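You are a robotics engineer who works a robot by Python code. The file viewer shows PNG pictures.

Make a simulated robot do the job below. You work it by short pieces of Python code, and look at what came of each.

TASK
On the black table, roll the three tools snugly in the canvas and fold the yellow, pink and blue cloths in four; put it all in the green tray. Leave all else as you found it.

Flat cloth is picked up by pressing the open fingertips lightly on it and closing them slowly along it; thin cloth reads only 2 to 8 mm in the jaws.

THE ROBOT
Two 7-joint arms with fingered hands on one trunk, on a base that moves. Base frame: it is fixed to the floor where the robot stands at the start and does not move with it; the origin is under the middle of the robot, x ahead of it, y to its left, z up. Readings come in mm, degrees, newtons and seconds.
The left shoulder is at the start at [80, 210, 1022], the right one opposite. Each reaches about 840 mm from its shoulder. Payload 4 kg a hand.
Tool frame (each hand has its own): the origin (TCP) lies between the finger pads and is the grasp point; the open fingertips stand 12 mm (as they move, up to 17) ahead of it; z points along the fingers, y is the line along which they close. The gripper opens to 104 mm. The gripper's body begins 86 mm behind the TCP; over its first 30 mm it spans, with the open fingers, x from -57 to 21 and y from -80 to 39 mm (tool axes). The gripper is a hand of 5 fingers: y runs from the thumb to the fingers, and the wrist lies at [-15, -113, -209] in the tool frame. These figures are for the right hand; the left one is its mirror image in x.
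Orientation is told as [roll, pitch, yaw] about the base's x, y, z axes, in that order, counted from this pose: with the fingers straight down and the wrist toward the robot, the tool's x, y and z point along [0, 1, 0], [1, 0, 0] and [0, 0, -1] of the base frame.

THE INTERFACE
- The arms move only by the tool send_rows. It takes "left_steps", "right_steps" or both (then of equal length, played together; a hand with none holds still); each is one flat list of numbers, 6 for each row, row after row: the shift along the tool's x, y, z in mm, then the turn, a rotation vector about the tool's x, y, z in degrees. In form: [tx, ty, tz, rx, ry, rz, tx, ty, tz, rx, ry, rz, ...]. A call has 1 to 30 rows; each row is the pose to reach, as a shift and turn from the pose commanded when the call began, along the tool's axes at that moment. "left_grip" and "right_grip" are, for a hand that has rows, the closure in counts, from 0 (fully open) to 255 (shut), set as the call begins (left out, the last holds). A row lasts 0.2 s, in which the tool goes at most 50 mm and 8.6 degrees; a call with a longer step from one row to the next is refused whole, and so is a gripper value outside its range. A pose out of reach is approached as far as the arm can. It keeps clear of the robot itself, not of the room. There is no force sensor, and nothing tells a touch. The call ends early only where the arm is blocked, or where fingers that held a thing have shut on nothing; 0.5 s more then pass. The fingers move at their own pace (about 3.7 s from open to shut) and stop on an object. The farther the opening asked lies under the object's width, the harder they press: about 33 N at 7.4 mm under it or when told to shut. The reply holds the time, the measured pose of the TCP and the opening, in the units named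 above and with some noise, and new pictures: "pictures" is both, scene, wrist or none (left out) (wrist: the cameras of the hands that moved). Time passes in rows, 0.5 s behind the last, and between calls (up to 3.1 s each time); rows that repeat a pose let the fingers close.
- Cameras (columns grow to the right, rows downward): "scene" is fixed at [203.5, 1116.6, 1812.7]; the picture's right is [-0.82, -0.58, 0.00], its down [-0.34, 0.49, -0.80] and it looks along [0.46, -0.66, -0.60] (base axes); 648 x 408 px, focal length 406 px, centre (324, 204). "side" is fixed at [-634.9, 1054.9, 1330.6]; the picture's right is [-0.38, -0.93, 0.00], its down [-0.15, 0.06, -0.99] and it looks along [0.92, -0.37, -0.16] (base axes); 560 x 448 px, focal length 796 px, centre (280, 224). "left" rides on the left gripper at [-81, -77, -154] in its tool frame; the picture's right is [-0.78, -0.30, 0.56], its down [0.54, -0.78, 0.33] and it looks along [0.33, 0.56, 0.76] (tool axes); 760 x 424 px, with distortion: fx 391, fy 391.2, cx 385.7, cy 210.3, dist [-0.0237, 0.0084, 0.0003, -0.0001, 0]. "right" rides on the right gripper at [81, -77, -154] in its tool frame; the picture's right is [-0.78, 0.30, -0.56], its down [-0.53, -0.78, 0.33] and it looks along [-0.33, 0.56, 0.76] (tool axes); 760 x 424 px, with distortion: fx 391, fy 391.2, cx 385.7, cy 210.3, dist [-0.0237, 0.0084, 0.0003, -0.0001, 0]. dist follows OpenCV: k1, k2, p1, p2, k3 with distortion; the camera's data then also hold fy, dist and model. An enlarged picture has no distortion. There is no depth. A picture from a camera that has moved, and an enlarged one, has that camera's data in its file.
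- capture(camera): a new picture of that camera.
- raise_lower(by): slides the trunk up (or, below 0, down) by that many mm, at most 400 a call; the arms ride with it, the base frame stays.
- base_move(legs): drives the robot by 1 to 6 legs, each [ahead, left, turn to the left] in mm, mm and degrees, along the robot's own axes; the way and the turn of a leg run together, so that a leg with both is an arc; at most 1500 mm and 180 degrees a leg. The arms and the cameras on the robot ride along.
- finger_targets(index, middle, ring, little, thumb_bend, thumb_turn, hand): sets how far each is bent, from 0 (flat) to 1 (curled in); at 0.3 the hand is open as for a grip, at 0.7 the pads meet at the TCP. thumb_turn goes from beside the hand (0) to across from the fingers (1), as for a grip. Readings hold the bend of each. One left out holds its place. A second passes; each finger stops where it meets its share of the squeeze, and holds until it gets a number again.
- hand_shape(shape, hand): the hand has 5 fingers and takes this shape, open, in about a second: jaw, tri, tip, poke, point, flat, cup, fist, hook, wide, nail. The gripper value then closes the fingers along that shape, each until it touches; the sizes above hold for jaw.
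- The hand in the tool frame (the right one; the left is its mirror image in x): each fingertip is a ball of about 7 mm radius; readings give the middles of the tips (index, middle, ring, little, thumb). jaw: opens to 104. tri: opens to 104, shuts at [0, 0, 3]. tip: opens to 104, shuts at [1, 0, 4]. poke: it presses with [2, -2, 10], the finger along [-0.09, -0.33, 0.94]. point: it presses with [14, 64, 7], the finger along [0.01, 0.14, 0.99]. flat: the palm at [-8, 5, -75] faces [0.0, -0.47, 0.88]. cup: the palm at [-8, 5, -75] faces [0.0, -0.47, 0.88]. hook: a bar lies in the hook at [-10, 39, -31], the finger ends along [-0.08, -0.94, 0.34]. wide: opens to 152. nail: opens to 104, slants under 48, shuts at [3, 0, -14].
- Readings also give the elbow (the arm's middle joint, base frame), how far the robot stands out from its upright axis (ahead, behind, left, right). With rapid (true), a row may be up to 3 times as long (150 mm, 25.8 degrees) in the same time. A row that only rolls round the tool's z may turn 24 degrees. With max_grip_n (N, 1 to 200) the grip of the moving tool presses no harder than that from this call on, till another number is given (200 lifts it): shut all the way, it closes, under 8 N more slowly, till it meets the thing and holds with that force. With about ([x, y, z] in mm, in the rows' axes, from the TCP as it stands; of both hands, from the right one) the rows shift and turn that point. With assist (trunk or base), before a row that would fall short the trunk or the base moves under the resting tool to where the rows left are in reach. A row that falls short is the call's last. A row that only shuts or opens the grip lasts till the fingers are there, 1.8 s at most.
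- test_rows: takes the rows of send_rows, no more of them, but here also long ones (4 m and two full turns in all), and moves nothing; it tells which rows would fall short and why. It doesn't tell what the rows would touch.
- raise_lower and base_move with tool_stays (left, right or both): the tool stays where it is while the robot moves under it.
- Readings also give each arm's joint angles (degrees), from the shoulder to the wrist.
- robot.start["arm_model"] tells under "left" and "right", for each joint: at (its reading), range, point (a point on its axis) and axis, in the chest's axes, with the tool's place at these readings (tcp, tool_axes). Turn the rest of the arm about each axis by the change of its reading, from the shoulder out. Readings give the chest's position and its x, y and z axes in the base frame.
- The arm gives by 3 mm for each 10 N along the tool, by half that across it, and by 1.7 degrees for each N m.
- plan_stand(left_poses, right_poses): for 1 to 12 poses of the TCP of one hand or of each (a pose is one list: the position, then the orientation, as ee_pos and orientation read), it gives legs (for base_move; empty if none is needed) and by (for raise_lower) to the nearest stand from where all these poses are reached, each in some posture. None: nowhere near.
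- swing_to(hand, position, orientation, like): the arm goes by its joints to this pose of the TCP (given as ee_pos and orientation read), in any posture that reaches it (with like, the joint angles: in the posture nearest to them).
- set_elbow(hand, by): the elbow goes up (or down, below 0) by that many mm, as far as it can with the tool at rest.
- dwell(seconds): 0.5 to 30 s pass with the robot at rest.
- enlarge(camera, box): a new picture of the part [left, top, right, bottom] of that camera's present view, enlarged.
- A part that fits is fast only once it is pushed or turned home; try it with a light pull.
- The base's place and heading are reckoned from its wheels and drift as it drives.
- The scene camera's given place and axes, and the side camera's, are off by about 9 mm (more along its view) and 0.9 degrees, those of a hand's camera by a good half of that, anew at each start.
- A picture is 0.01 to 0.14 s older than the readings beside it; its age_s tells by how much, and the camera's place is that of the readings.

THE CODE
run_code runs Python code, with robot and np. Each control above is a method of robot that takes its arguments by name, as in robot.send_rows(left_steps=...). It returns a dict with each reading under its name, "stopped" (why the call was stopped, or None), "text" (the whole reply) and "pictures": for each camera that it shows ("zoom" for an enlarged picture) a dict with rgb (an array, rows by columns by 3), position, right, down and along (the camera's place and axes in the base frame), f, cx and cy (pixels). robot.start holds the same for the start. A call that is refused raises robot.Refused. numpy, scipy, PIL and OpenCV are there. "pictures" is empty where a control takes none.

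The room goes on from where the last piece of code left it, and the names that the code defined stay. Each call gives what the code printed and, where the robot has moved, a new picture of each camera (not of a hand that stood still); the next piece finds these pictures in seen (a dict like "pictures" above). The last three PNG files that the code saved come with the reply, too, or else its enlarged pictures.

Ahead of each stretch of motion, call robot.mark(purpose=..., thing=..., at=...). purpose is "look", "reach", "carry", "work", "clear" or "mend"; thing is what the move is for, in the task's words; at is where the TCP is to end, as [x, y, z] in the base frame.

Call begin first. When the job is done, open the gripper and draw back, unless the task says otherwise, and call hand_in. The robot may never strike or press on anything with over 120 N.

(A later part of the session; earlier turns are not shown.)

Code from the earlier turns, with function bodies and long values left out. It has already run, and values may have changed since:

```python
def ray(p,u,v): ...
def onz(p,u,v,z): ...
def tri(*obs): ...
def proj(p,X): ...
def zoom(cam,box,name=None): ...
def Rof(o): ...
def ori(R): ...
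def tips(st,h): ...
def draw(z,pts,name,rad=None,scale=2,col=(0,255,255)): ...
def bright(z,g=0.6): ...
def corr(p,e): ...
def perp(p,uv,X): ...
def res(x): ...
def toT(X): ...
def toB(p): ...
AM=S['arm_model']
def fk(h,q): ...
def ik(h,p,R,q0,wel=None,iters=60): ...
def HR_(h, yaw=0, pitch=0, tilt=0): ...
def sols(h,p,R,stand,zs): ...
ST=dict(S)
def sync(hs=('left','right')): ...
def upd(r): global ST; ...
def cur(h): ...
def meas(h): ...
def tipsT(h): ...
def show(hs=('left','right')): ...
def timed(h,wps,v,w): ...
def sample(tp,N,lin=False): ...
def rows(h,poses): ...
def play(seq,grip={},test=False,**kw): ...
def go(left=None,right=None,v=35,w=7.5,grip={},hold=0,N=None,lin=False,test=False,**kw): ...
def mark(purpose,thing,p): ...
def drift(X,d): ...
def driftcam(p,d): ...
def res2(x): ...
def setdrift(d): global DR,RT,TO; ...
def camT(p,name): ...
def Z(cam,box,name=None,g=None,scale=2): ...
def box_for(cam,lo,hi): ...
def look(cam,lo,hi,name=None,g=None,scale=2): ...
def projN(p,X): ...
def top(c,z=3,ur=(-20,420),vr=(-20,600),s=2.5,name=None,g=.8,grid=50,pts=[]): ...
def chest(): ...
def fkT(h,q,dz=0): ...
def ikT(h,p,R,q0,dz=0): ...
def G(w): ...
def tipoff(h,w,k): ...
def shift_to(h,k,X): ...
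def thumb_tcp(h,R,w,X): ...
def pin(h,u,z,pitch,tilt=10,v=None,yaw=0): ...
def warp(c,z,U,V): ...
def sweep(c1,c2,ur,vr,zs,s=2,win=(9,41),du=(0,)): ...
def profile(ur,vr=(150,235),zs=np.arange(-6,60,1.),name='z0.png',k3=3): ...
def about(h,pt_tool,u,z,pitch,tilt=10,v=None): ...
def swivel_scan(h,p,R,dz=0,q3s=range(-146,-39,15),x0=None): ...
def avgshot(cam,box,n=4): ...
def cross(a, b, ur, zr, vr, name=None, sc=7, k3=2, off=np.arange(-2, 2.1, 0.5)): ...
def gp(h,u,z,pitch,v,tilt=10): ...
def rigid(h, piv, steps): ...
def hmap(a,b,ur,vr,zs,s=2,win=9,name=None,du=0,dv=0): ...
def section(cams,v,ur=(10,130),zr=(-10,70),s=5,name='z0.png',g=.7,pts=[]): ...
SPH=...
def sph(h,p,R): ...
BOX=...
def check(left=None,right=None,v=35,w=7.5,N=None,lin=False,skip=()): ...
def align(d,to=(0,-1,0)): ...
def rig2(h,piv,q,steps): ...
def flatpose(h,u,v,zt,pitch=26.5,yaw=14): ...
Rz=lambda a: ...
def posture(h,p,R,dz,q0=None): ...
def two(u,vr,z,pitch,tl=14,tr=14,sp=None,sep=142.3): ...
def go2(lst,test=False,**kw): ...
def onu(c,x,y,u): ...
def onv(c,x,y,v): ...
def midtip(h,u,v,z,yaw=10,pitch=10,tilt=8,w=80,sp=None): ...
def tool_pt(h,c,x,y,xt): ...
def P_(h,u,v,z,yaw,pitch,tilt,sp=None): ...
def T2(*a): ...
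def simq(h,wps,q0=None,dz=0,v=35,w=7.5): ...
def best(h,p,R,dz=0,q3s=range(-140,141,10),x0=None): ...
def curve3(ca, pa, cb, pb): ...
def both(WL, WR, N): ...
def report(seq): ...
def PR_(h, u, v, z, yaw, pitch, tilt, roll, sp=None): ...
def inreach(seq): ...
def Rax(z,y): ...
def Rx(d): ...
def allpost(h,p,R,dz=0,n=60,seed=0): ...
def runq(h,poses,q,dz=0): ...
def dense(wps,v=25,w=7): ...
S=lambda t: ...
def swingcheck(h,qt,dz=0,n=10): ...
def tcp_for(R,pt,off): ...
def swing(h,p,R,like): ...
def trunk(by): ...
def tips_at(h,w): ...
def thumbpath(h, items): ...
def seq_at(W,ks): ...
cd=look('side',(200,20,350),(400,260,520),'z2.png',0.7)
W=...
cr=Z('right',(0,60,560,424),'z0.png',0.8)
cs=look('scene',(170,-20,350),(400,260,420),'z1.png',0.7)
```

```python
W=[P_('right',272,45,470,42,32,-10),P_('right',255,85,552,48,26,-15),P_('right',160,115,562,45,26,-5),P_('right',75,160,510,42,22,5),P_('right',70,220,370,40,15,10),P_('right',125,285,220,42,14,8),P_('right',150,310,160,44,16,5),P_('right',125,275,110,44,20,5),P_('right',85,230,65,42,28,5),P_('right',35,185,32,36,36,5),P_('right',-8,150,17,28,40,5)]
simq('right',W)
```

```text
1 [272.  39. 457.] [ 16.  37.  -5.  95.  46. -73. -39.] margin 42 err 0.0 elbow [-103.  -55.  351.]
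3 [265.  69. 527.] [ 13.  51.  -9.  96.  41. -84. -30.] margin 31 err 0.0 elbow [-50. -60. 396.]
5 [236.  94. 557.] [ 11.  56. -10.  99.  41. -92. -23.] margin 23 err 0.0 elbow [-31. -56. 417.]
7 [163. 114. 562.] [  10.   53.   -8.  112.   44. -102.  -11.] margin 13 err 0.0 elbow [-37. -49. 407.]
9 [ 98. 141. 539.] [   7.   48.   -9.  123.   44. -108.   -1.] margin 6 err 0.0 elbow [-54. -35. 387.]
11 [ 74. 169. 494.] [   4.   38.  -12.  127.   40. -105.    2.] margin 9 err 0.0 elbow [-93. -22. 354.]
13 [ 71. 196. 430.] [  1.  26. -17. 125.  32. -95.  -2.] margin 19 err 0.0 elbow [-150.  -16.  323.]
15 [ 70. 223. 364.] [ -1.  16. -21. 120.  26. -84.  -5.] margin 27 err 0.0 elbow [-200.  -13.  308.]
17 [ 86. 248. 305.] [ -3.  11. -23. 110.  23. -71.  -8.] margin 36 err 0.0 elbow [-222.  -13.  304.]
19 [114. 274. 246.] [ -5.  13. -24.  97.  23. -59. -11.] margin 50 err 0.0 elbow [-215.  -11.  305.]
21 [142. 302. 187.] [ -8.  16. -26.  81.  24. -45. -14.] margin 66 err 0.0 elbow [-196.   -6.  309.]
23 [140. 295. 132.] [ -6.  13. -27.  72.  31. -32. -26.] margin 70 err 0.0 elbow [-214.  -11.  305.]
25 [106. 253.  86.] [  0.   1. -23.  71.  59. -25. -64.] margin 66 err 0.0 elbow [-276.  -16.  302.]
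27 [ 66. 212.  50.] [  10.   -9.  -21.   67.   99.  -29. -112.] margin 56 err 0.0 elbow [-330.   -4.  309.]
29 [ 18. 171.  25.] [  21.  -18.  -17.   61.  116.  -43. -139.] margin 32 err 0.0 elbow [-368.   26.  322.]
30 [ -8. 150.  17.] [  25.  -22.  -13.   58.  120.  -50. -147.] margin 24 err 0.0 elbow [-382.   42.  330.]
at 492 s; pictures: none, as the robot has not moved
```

```python
print(np.array(AM['right']['range']).round().tolist())
def tryp(h,W,q=None,dz=0,every=3):
    q=np.array(ST[h+'_joint angles'],float) if q is None else np.array(q,float);lo,hi=np.array(AM[h]['range']).T;out=[];mm=999;me=0
    tp=timed(h,W,25,5);N=int(np.ceil(tp[0][-1]))
    for i,(p,R) in enumerate(sample(tp,N)):
        q,e=ikT(h,p,R,q,dz);mm=min(mm,min((q-lo).min(),(hi-q).min()));me=max(me,e);out.append((p.round().tolist(),q.round().tolist()))
    return out,round(mm),round(me,1)
for y in (10,25,45,60,75):
    W=[P_('right',272,45,470,42,32,-10),P_('right',255,85,552,48,26,-15),P_('right',160,115,562,45,30,-5),P_('right',75,160,510,42,30,5),P_('right',70,220,370,y,15,10),P_('right',125,285,220,y,14,8),P_('right',150,310,160,y,16,5),P_('right',125,275,110,y,20,5),P_('right',85,230,65,y,28,5),P_('right',35,185,32,y,36,5),P_('right',-8,150,17,y,40,5)]
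    o,mm,me=tryp('right',W);print(y,mm,me,o[-9][1],o[-5][1],o[-1][1])
```

```text
[[-107.0, 107.0], [-66.0, 124.0], [-147.0, 147.0], [2.0, 147.0], [-164.0, 164.0], [-115.0, 115.0], [-172.0, 172.0]]
10 14 0.0 [-18.0, 5.0, -30.0, 73.0, -49.0, -36.0, 70.0] [-22.0, -10.0, -19.0, 67.0, -109.0, -29.0, 123.0] [-36.0, -18.0, -10.0, 57.0, -134.0, -48.0, 154.0]
25 14 0.0 [-13.0, 2.0, -24.0, 75.0, -18.0, -20.0, 27.0] [4.0, -13.0, -24.0, 68.0, -29.0, 13.0, 25.0] [3.0, -21.0, -9.0, 58.0, -33.0, 43.0, 21.0]
45 14 0.0 [-3.0, 6.0, -23.0, 72.0, 47.0, -29.0, -49.0] [7.0, -7.0, -16.0, 65.0, 95.0, -36.0, -111.0] [14.0, -13.0, -2.0, 55.0, 104.0, -61.0, -135.0]
60 14 0.0 [-4.0, 12.0, -18.0, 65.0, 62.0, -44.0, -71.0] [5.0, 1.0, -10.0, 58.0, 86.0, -53.0, -109.0] [14.0, -4.0, 2.0, 48.0, 88.0, -74.0, -131.0]
75 14 0.0 [-5.0, 21.0, -15.0, 55.0, 67.0, -58.0, -83.0] [4.0, 11.0, -8.0, 48.0, 80.0, -68.0, -111.0] [17.0, 6.0, -1.0, 39.0, 78.0, -84.0, -131.0]
at 492 s; pictures: none, as the robot has not moved
```

```python
W=[P_('right',272,45,470,40,34,-10),P_('right',255,85,552,42,30,-14),P_('right',165,112,562,38,32,-5),P_('right',80,150,520,32,32,3),P_('right',72,215,380,27,18,5),P_('right',120,290,240,26,13,0),P_('right',168,335,172,26,13,-5,20),P_('right',160,320,140,26,15,-5,18),P_('right',142,288,105,26,18,-3,18),P_('right',120,255,76,26,22,0,18)]
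o,mm,me=tryp('right',W);print(mm,me);[print(x) for x in o[-14::2]]
check(right=W)
print(BOX)
```

```text
11 0.0
([114.0, 283.0, 252.0], [-15.0, 14.0, -30.0, 99.0, -10.0, -63.0, 22.0])
([135.0, 305.0, 220.0], [-18.0, 18.0, -31.0, 88.0, -13.0, -58.0, 27.0])
([160.0, 328.0, 192.0], [-21.0, 24.0, -31.0, 75.0, -16.0, -53.0, 33.0])
([167.0, 333.0, 163.0], [-23.0, 25.0, -31.0, 68.0, -20.0, -48.0, 38.0])
([157.0, 315.0, 132.0], [-21.0, 19.0, -31.0, 68.0, -26.0, -41.0, 41.0])
([144.0, 291.0, 108.0], [-17.0, 12.0, -30.0, 69.0, -30.0, -33.0, 41.0])
([129.0, 267.0, 86.0], [-13.0, 5.0, -28.0, 70.0, -34.0, -22.0, 42.0])
rows 33 {'hands': (42, 25, (9, 0)), 'r shelf': (4, 19, 7), 'r tray': (14, 19, 7)}
{'shelf': ((159, -665, 330), (400, 295, 349)), 'tray': ((159, -29, 349), (380, 292, 388)), 'wall': ((400, -900, -800), (500, 900, 1500)), 'upper': ((163, 308, 510), (400, 900, 528)), 'table': ((0, -600, -26), (400, 590, -1)), 'cab': ((0, 590, -800), (400, 1000, 60)), 'shelf2': ((-500, -770, 330), (102, -558, 349))}
at 492 s; pictures: none, as the robot has not moved
```

```python
W=[P_('right',272,45,470,40,34,-10),P_('right',255,85,552,42,30,-14),P_('right',165,112,562,38,34,-5),P_('right',75,145,525,32,36,3),P_('right',55,205,380,29,22,5),P_('right',85,275,235,29,14,0),P_('right',142,325,172,29,13,-5,22),P_('right',146,318,140,29,15,-5,18),P_('right',130,287,105,29,18,-3,18),P_('right',110,255,76,29,22,0,18)]
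o,mm,me=tryp('right',W);print(mm,me);[print(x) for x in o[-6::2]]
check(right=W)
tp=timed('right',W,35,7.5);s=sample(tp,int(np.ceil(tp[0][-1])));print(inreach({'right':s}))
```

```text
8 0.0
([145.0, 315.0, 133.0], [-20.0, 17.0, -31.0, 71.0, -23.0, -40.0, 35.0])
([132.0, 291.0, 109.0], [-16.0, 10.0, -29.0, 72.0, -26.0, -31.0, 35.0])
([118.0, 267.0, 86.0], [-12.0, 3.0, -27.0, 72.0, -27.0, -20.0, 32.0])
rows 32 {'r shelf': (30, 22, 6), 'r tray': (28, 0, 11)}
True
at 492 s; pictures: scene, side
```

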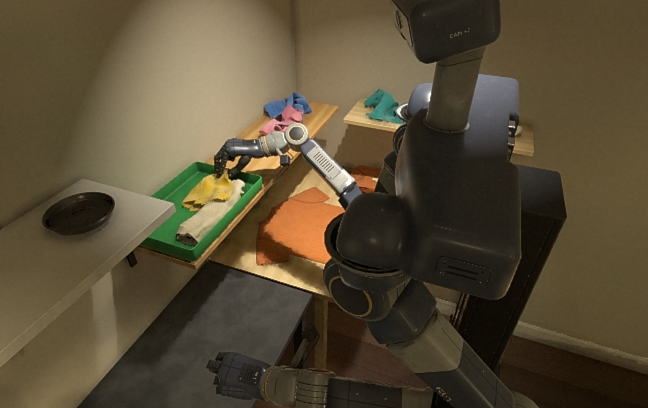

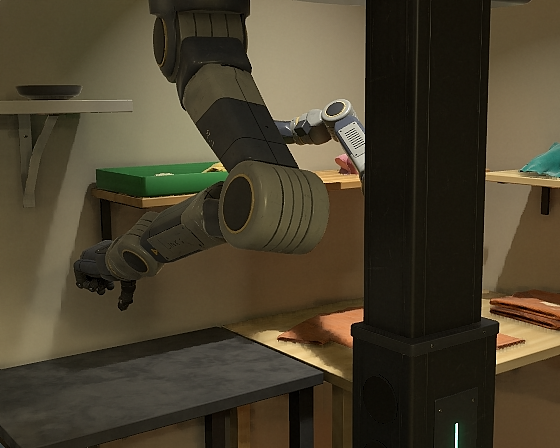

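```python
mark('mend','yellow cloth',(142,325,172))
go(right=W[:7])
show(['right'])
cr=Z('right',(0,60,560,424),'z0.png',0.8)
cs=look('scene',(60,240,0),(220,410,200),'z1.png',0.7)
cd=look('side',(60,240,0),(220,410,200),'z2.png',0.7)
```

```text
right t 498.8 pos [142.3 325.5 172.1] err [0.3 0.5 0.1] rot err [0.1 0.  0. ] open 0.0 elbow [-181.   15.  314.] q [-21.  20. -31.  76. -18. -50.  31.]
at 500 s; pictures: scene, right, side, z0.png, z1.png, z2.png
```

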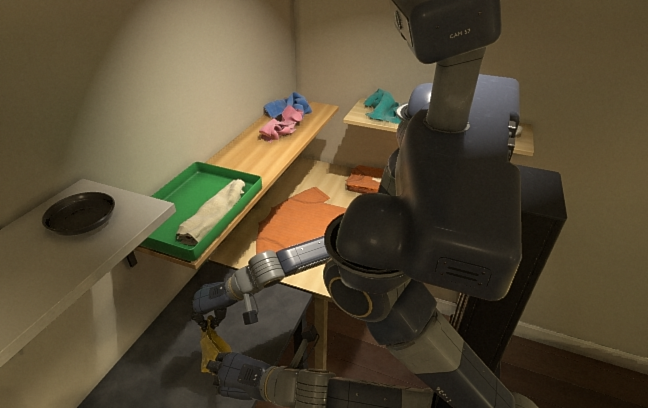

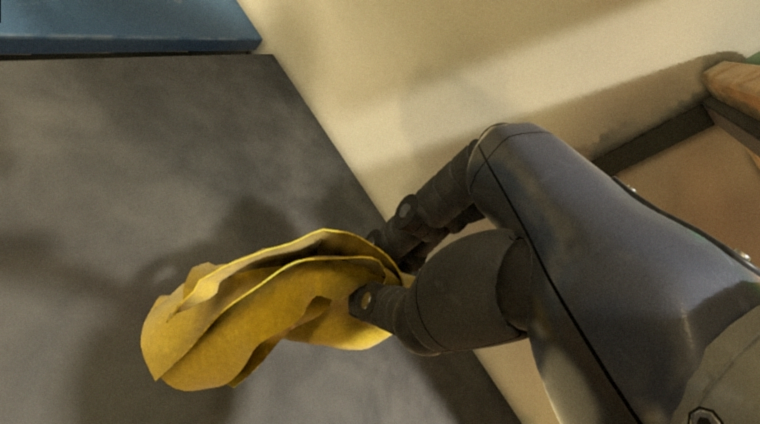

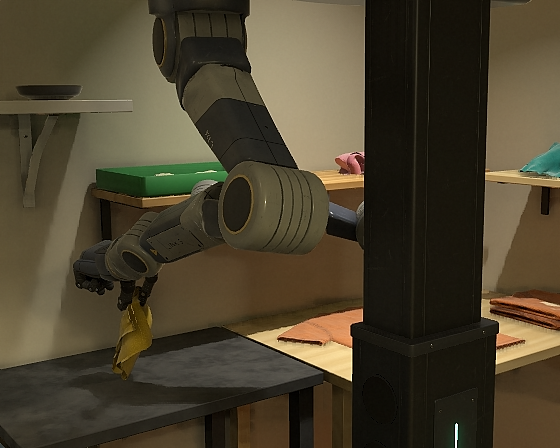

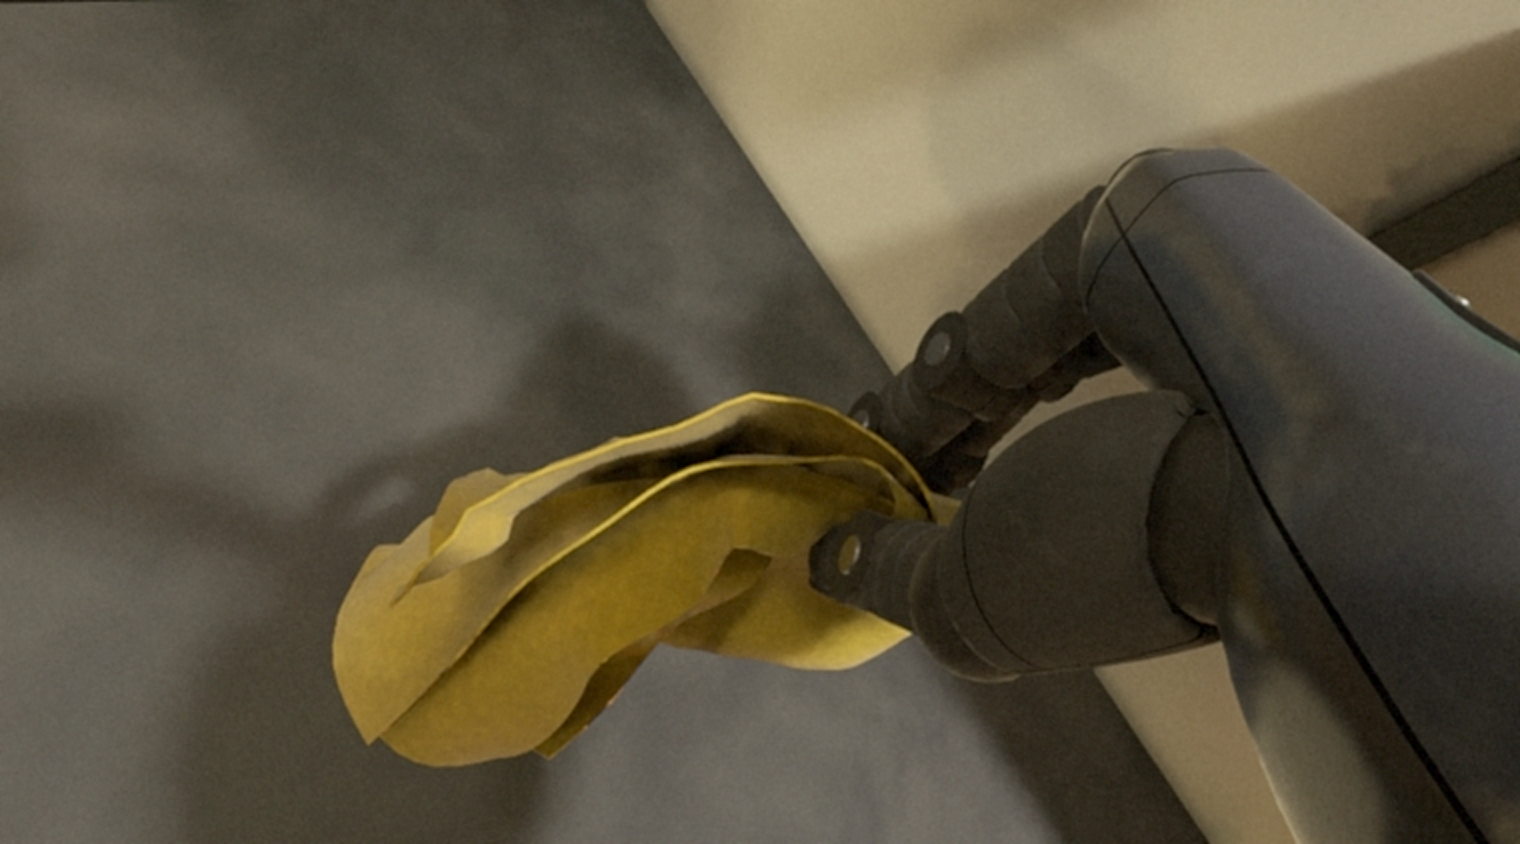

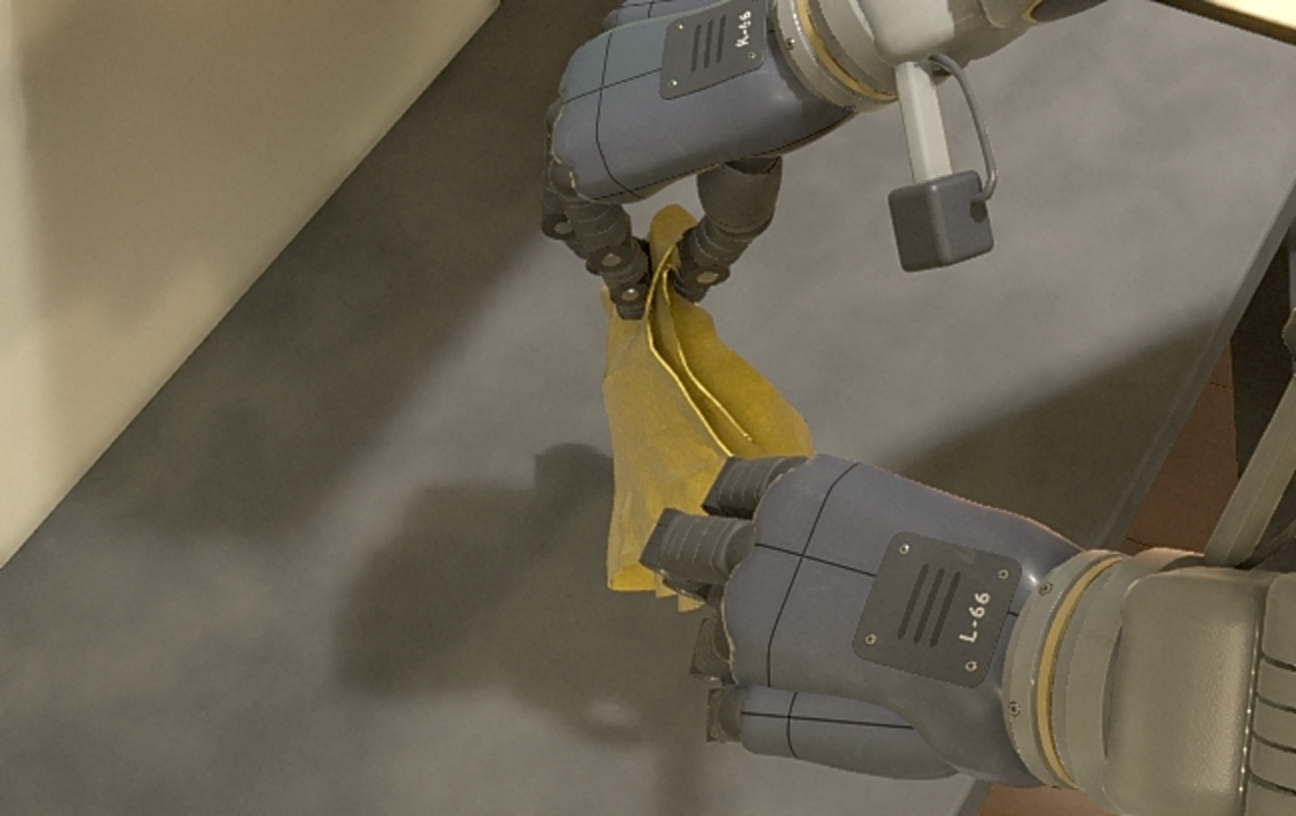

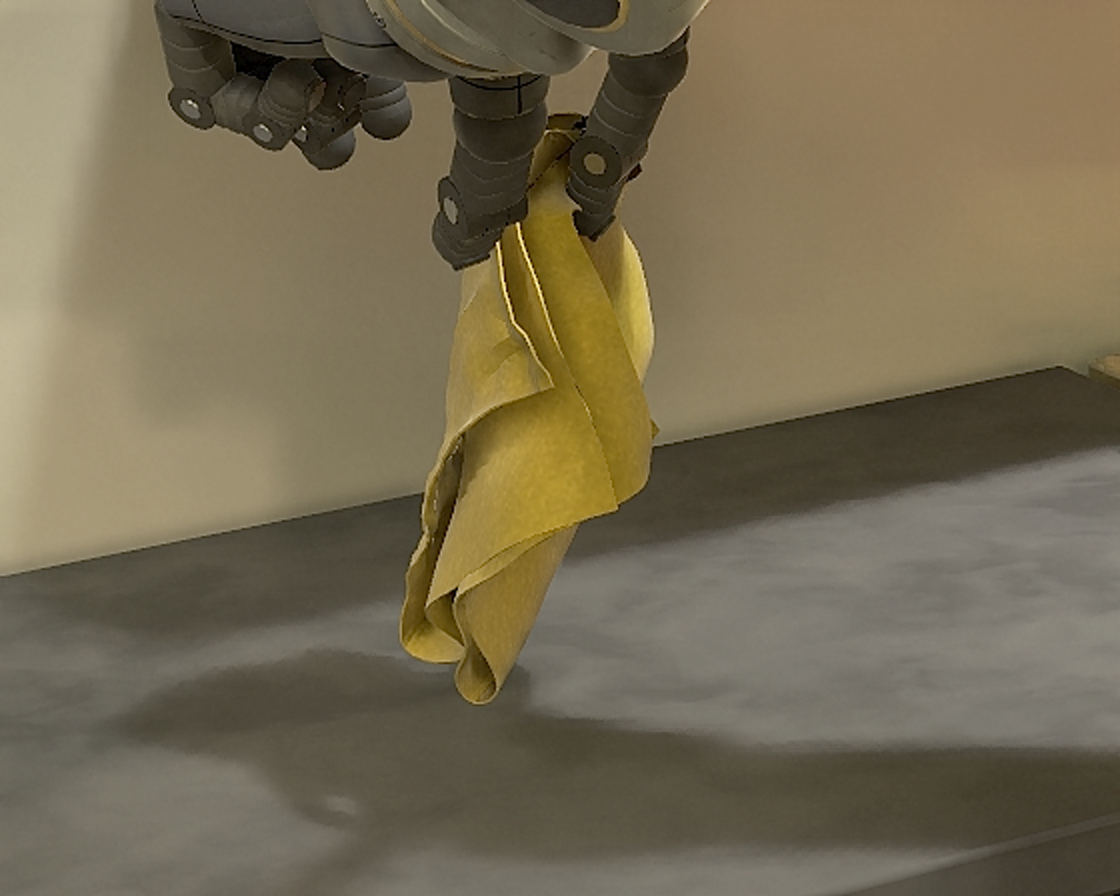

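```python
cr=Z('right',(60,160,440,424),'z0.png',0.8)
cl=look('left',(80,260,10),(200,390,190),'z1.png',0.7)
cd=look('side',(80,260,10),(200,390,190),'z2.png',0.7)
```

```text
at 500 s; pictures: z0.png, z1.png, z2.png
```

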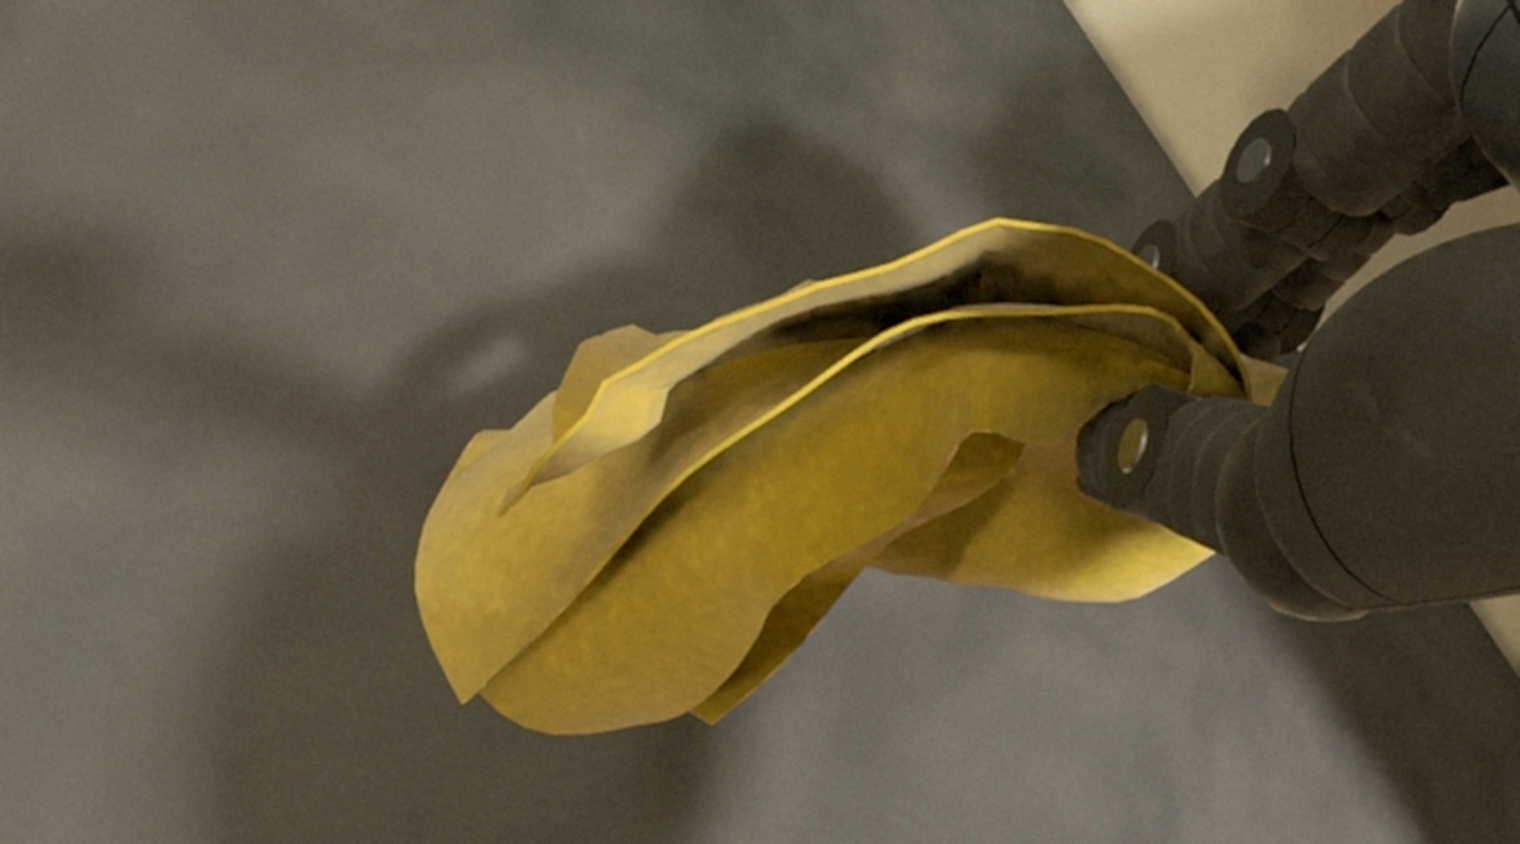

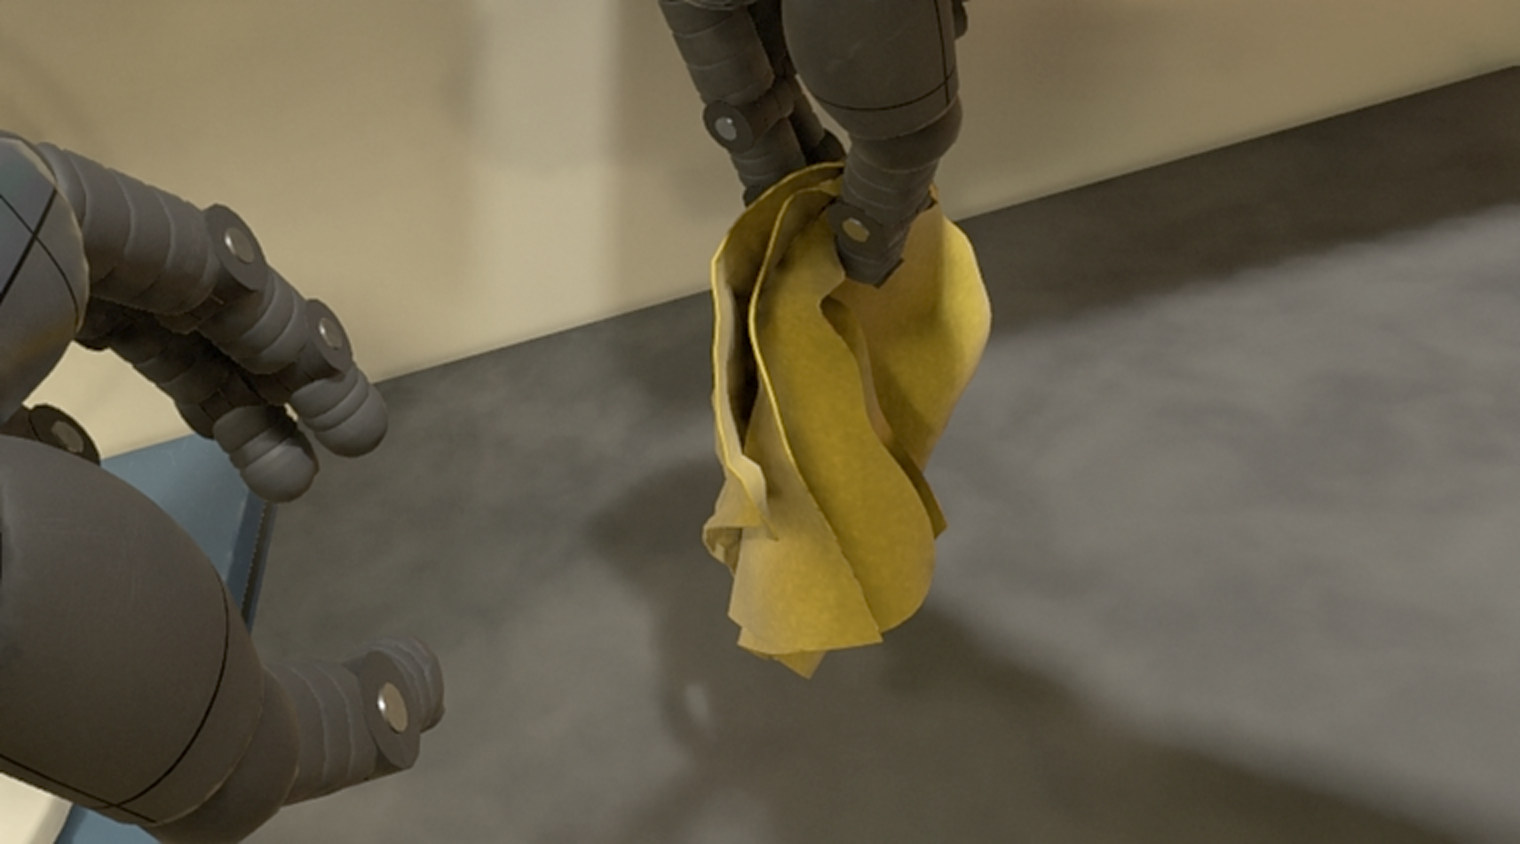

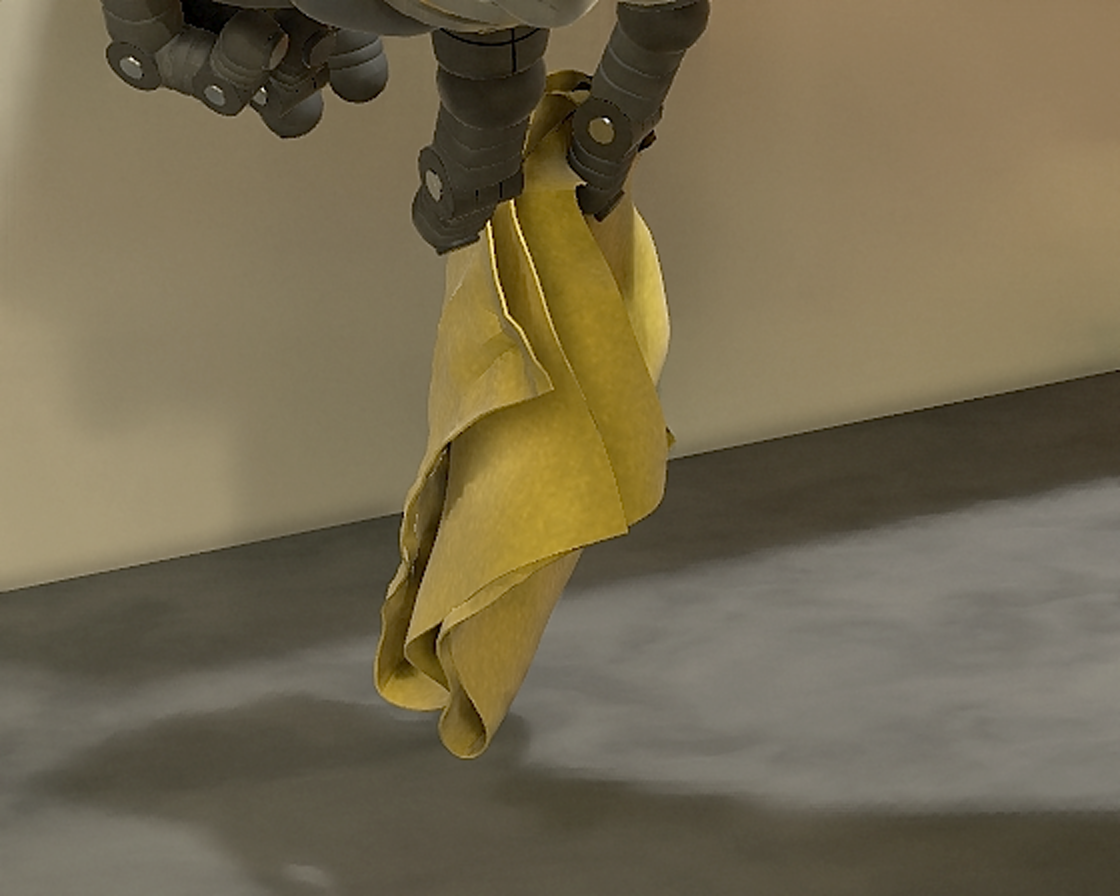

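```python
print('L1',T2((cr,501,514),(cl,775,540),(cd,553,390)))
print('L2',T2((cr,463,703),(cl,882,642),(cd,626,533)))
print('L4',T2((cr,712,724),(cl,942,535),(cd,675,440)))
e1r=[(1000,220),(880,268),(720,322),(603,382),(585,418),(535,468),(501,514)]
e2r=[(1100,308),(940,316),(860,352),(760,424),(660,505),(560,615),(463,703)]
e1d=[(488,225),(497,280),(507,318),(527,345),(545,372),(553,390)]
e2d=[(513,205),(540,290),(565,370),(597,445),(626,533)]
for x in curve3(cd,e1d,cr,e1r): print('e1',x)
for x in curve3(cd,e2d,cr,e2r): print('e2',x)
e1l=[(745,210),(715,260),(714,330),(718,400),(728,465),(757,505),(775,540)]
e2l=[(785,200),(755,310),(775,420),(830,520),(882,642)]
for x in curve3(cl,e1l,cd,e1d): print('e1l',x)
for x in curve3(cl,e2l,cd,e2d): print('e2l',x)
# short edges
print(T2((cl,728,615),(cd,410,640)))
s2d=[(626,533),(580,548),(520,568),(460,605),(410,640)]
s2r=[(463,703),(430,630),(415,570),(425,520),(460,460),(478,432)]
for x in curve3(cd,s2d,cr,s2r): print('s2',x)
print([ (w,np.round(tips_at('left',w),1).tolist()) for w in (0,20,30,40)])
```

```text
L1 (array([ 70.2, 361.2, 133.4]), [0.2, 2.1, 2.2])
L2 (array([ 68.6, 343.9,  95. ]), [0.2, 1.7, 1.8])
L4 (array([ 86.7, 321.8, 109.1]), [0.9, 2.4, 2.0])
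e1 [93.5, 363.7, 168.2, 0.0]
e1 [83.2, 366.5, 157.3, 0.0]
e1 [79.4, 366.1, 148.8, 0.0]
e1 [73.9, 363.7, 143.0, 0.0]
e1 [69.5, 361.3, 137.0, 0.0]
e1 [70.1, 360.4, 132.5, 1.1]
e2 [103.2, 352.6, 169.3, 0.0]
e2 [89.9, 352.4, 151.0, 0.0]
e2 [82.5, 350.2, 132.5, 0.1]
e2 [74.2, 346.4, 115.2, 0.1]
e2 [68.2, 343.3, 94.3, 0.9]
e1l [167.6, 338.5, 157.0, 11.6]
e1l [135.4, 352.0, 164.5, 9.8]
e1l [108.1, 360.4, 167.2, 4.1]
e1l [86.1, 366.5, 166.8, 0.1]
e1l [77.0, 368.3, 154.7, 0.0]
e1l [73.3, 364.6, 144.2, 0.0]
e1l [66.9, 362.9, 138.4, 0.0]
e2l [171.0, 328.3, 157.5, 8.8]
e2l [112.1, 350.6, 168.7, 2.5]
e2l [86.4, 355.4, 156.8, 0.0]
e2l [80.4, 349.2, 128.2, 0.0]
e2l [65.2, 345.4, 100.7, 0.0]
(array([117.7, 379. ,  62.1]), [2.0, 2.0])
s2 [68.2, 343.3, 94.3, 0.9]
s2 [70.9, 353.2, 91.7, 0.0]
s2 [77.2, 366.0, 87.6, 0.0]
s2 [91.9, 375.2, 76.2, 0.0]
s2 [103.5, 381.5, 65.0, 1.8]
[(0, [[-9.0, 7.0, 4.0], [9.0, 7.0, 4.0], [0.0, -8.0, 3.0]]), (20, [[-9.0, 17.0, 4.0], [9.0, 17.0, 4.0], [0.0, -18.0, 3.0]]), (30, [[-9.0, 22.0, 4.0], [9.0, 22.0, 4.0], [0.0, -23.0, 3.0]]), (40, [[-9.0, 27.0, 4.0], [9.0, 27.0, 4.0], [0.0, -28.0, 3.0]])]
at 500 s; pictures: none, as the robot has not moved
```

```python
s1d=[(553,390),(520,400),(490,413),(455,435),(435,465)]
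s1r=[(501,514),(530,487),(565,472),(600,455),(640,437),(660,420),(668,385)]
s1l=[(775,540),(762,524),(735,527),(712,525),(703,535)]
for x in curve3(cd,s1d,cr,s1r): print('s1 r',x)
for x in curve3(cd,s1d,cl,s1l): print('s1 l',x)
cs=look('scene',(50,300,60),(170,400,190),'z1.png',0.7)
cd2=look('side',(60,340,100),(110,390,180),'z2.png',0.7)
cl2=look('left',(55,335,90),(110,390,180),'z0.png',0.7)
```

```text
s1 r [70.1, 360.4, 132.5, 1.1]
s1 r [82.4, 362.0, 127.2, 0.0]
s1 r [100.4, 361.8, 119.5, 0.0]
s1 r [109.2, 366.7, 112.6, 0.5]
s1 r [115.1, 368.4, 103.6, 1.6]
s1 l [69.9, 361.3, 133.5, 2.1]
s1 l [79.8, 363.2, 128.0, 0.0]
s1 l [90.1, 366.4, 122.9, 0.0]
s1 l [98.2, 372.1, 116.5, 0.0]
s1 l [109.3, 372.6, 106.3, 0.0]
at 500 s; pictures: z1.png, z2.png, z0.png
```

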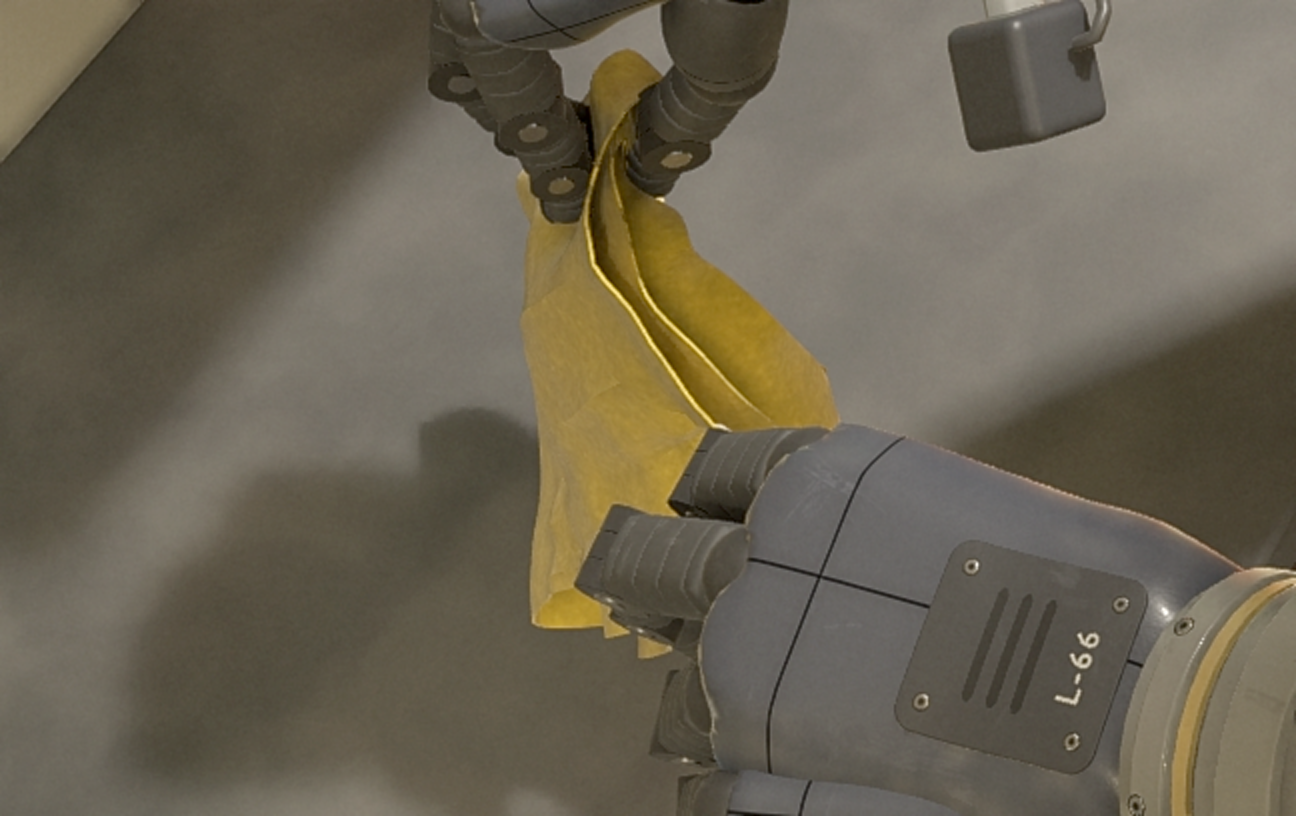

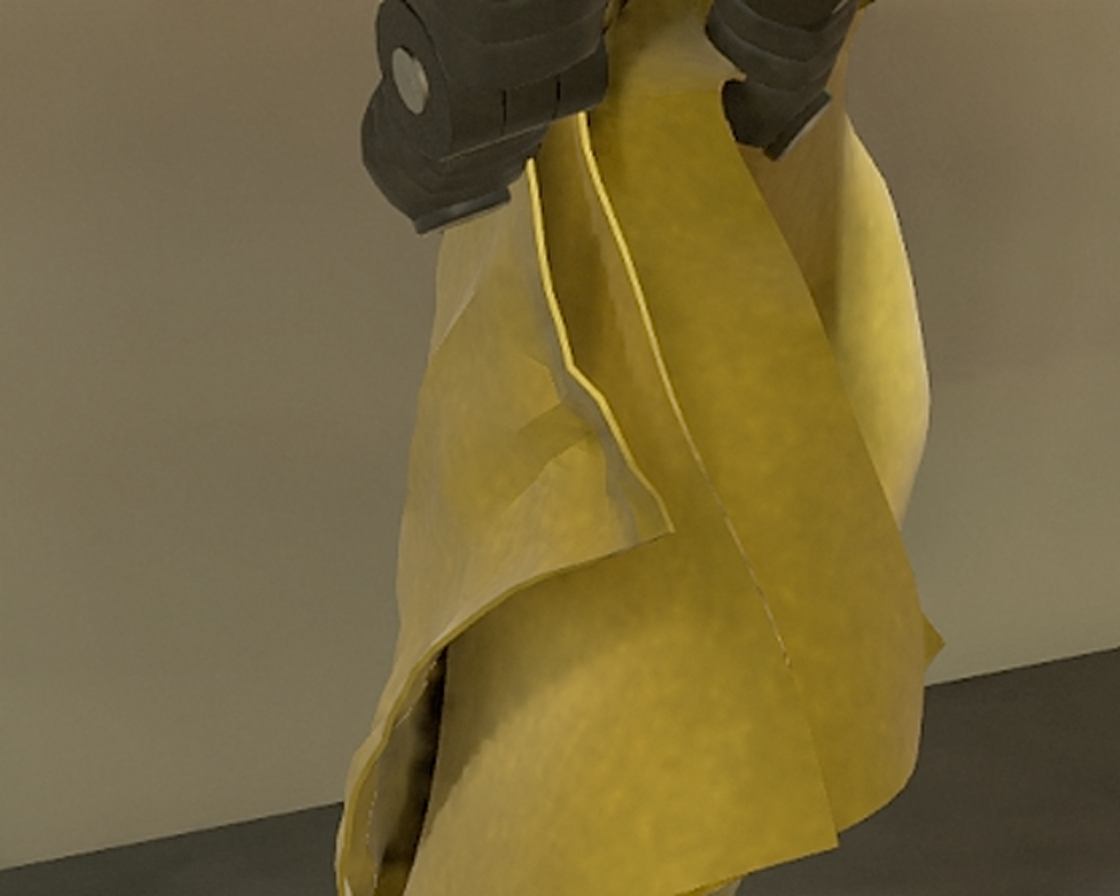

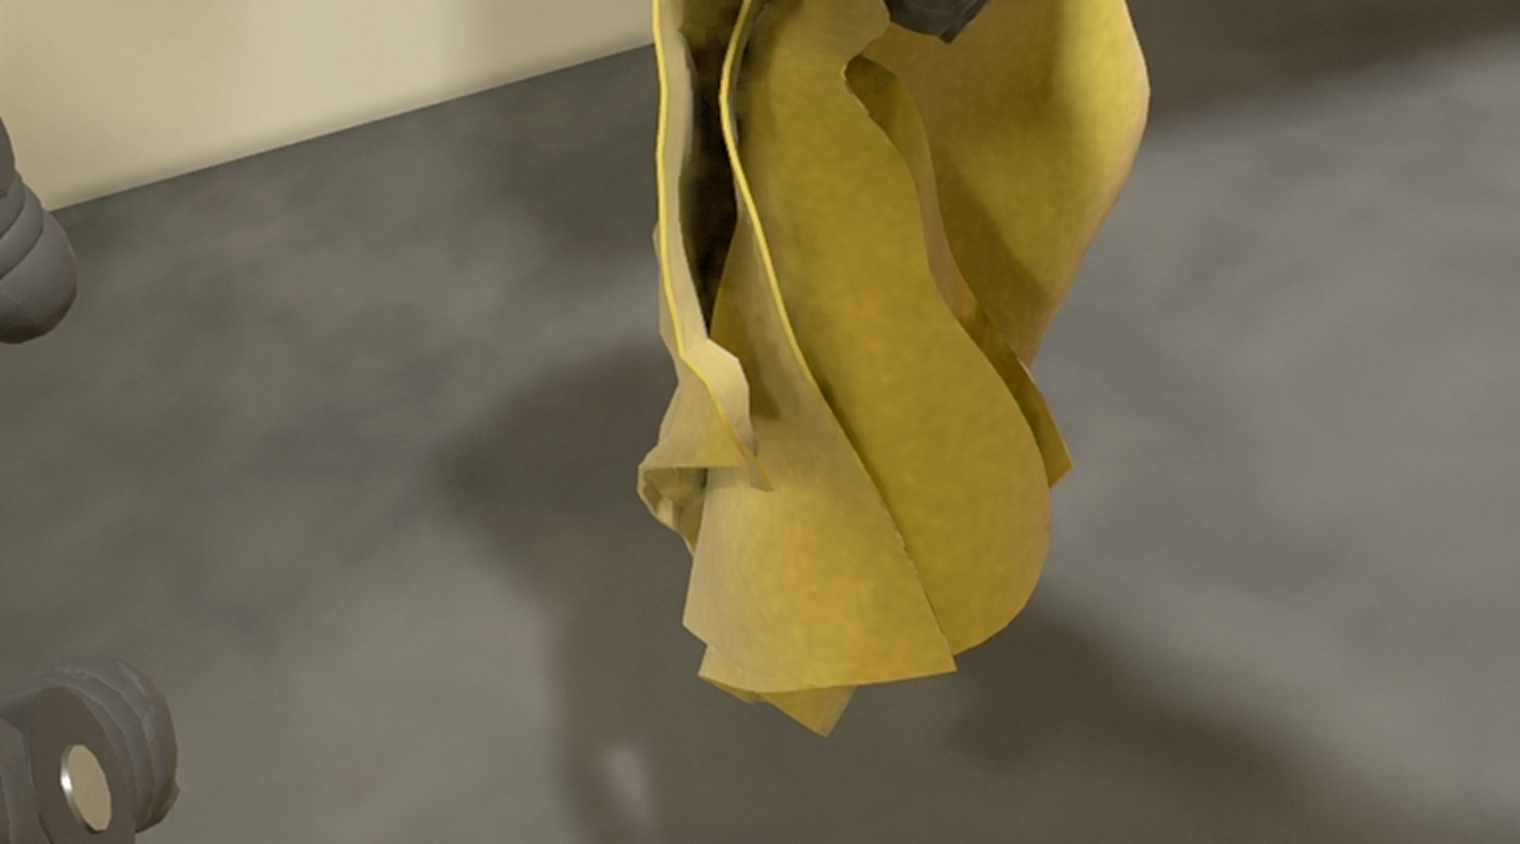

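```python
print(SPH)
qL=np.array(ST['left_joint angles'],float)
Pc=np.array([85,364,141.])
for az,el in ((10,-10),(0,-12),(-10,-15),(0,-25)):
    z=[np.cos(np.radians(az))*np.cos(np.radians(el)),np.sin(np.radians(az))*np.cos(np.radians(el)),np.sin(np.radians(el))]
    R=Rax(z,[-np.sin(np.radians(az)),np.cos(np.radians(az)),-0.1])
    pre=Pc-R[:,2]*35+R[:,1]*8
    W=[(pre-R[:,2]*15,R),(Pc,R)]
    o,mm,me=tryp('left',W);print(az,el,mm,me,o[len(o)//2][1],o[-1][1],fkT('left',np.array(o[-1][1]))[2][3].round())
    check(left=W)
```

```text
[[  81.  -77. -154.   24.]
 [  85.  -90. -180.   16.]
 [  45.  -80. -155.   12.]
 [ -15. -113. -209.   48.]
 [ -15.  -80. -148.   42.]
 [ -15.  -45. -115.   38.]
 [ -15.   -5. -100.   36.]
 [ -17.   15.  -70.   34.]
 [ -35.   15.  -50.   24.]
 [  -5.   28.  -45.   22.]
 [   3.  -45.  -70.   22.]
 [   0.  -35.  -30.   14.]
 [   0.   15.  -12.   16.]]
10 -10 18 0.0 [1.0, -34.0, -23.0, 88.0, 60.0, 55.0, 5.0] [57.0, -13.0, -85.0, 59.0, 81.0, 78.0, 28.0] [-321.  365.  310.]
rows 15 {'hands': (28, 14, (0, 4))}
0 -12 18 0.0 [-7.0, -37.0, -12.0, 93.0, 62.0, 45.0, 7.0] [11.0, -11.0, -46.0, 68.0, 86.0, 71.0, 24.0] [-339.  413.  311.]
rows 14 {'hands': (38, 13, (0, 0))}
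-10 -15 18 0.0 [-13.0, -41.0, -3.0, 99.0, 63.0, 34.0, 5.0] [0.0, -17.0, -28.0, 76.0, 80.0, 55.0, 20.0] [-371.  421.  321.]
rows 13 {'hands': (24, 12, (0, 0))}
0 -25 18 0.0 [13.0, -43.0, -18.0, 104.0, 62.0, 28.0, -10.0] [45.0, -25.0, -55.0, 78.0, 77.0, 52.0, 3.0] [-375.  327.  335.]
rows 13 {'hands': (3, 12, (0, 4))}
at 500 s; pictures: none, as the robot has not moved
```

```python
RL=Rax([0.975,0.03,-0.21],[-0.05,1,-0.1])
w=22;tb=np.array([0,-w/2-8,3.])
Tb=np.array([85,356.5,141.])+RL[:,2]*2
pre=tcp_for(RL,Tb-RL[:,2]*35,tb);print(pre)
W=[(pre-RL[:,2]*14+np.array([0,10,8]),RL),(pre,RL,15)]
check(left=W)
mark('mend','yellow cloth',pre)
go(left=W,grip={'left':G(w)},w=8)
show(['left']);print(tipsT('left'))
cl=Z('left',(240,150,600,424),'z0.png',0.7)
cr=Z('right',(0,100,440,424),'z1.png',0.7)
cd=look('side',(30,330,90),(110,400,180),'z2.png',0.7)
```

```text
[ 48.8 374.3 146.7]
rows 14 {}
left t 503.6 pos [ 49.3 374.  146.1] err [ 0.5 -0.3 -0.6] rot err [0.3 0.2 0.1] open 21.8 elbow [-369.  415.  320.] q [  6. -17. -39.  73.  83.  73.  24.]
[[ 54.3 393.8 152.3]
 [ 50.4 391.3 135.6]
 [ -9.3 362.8 134. ]
 [-18.3 360.  125.2]
 [ 53.7 355.5 146.7]]
at 504 s; pictures: scene, left, side, z0.png, z1.png, z2.png
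```

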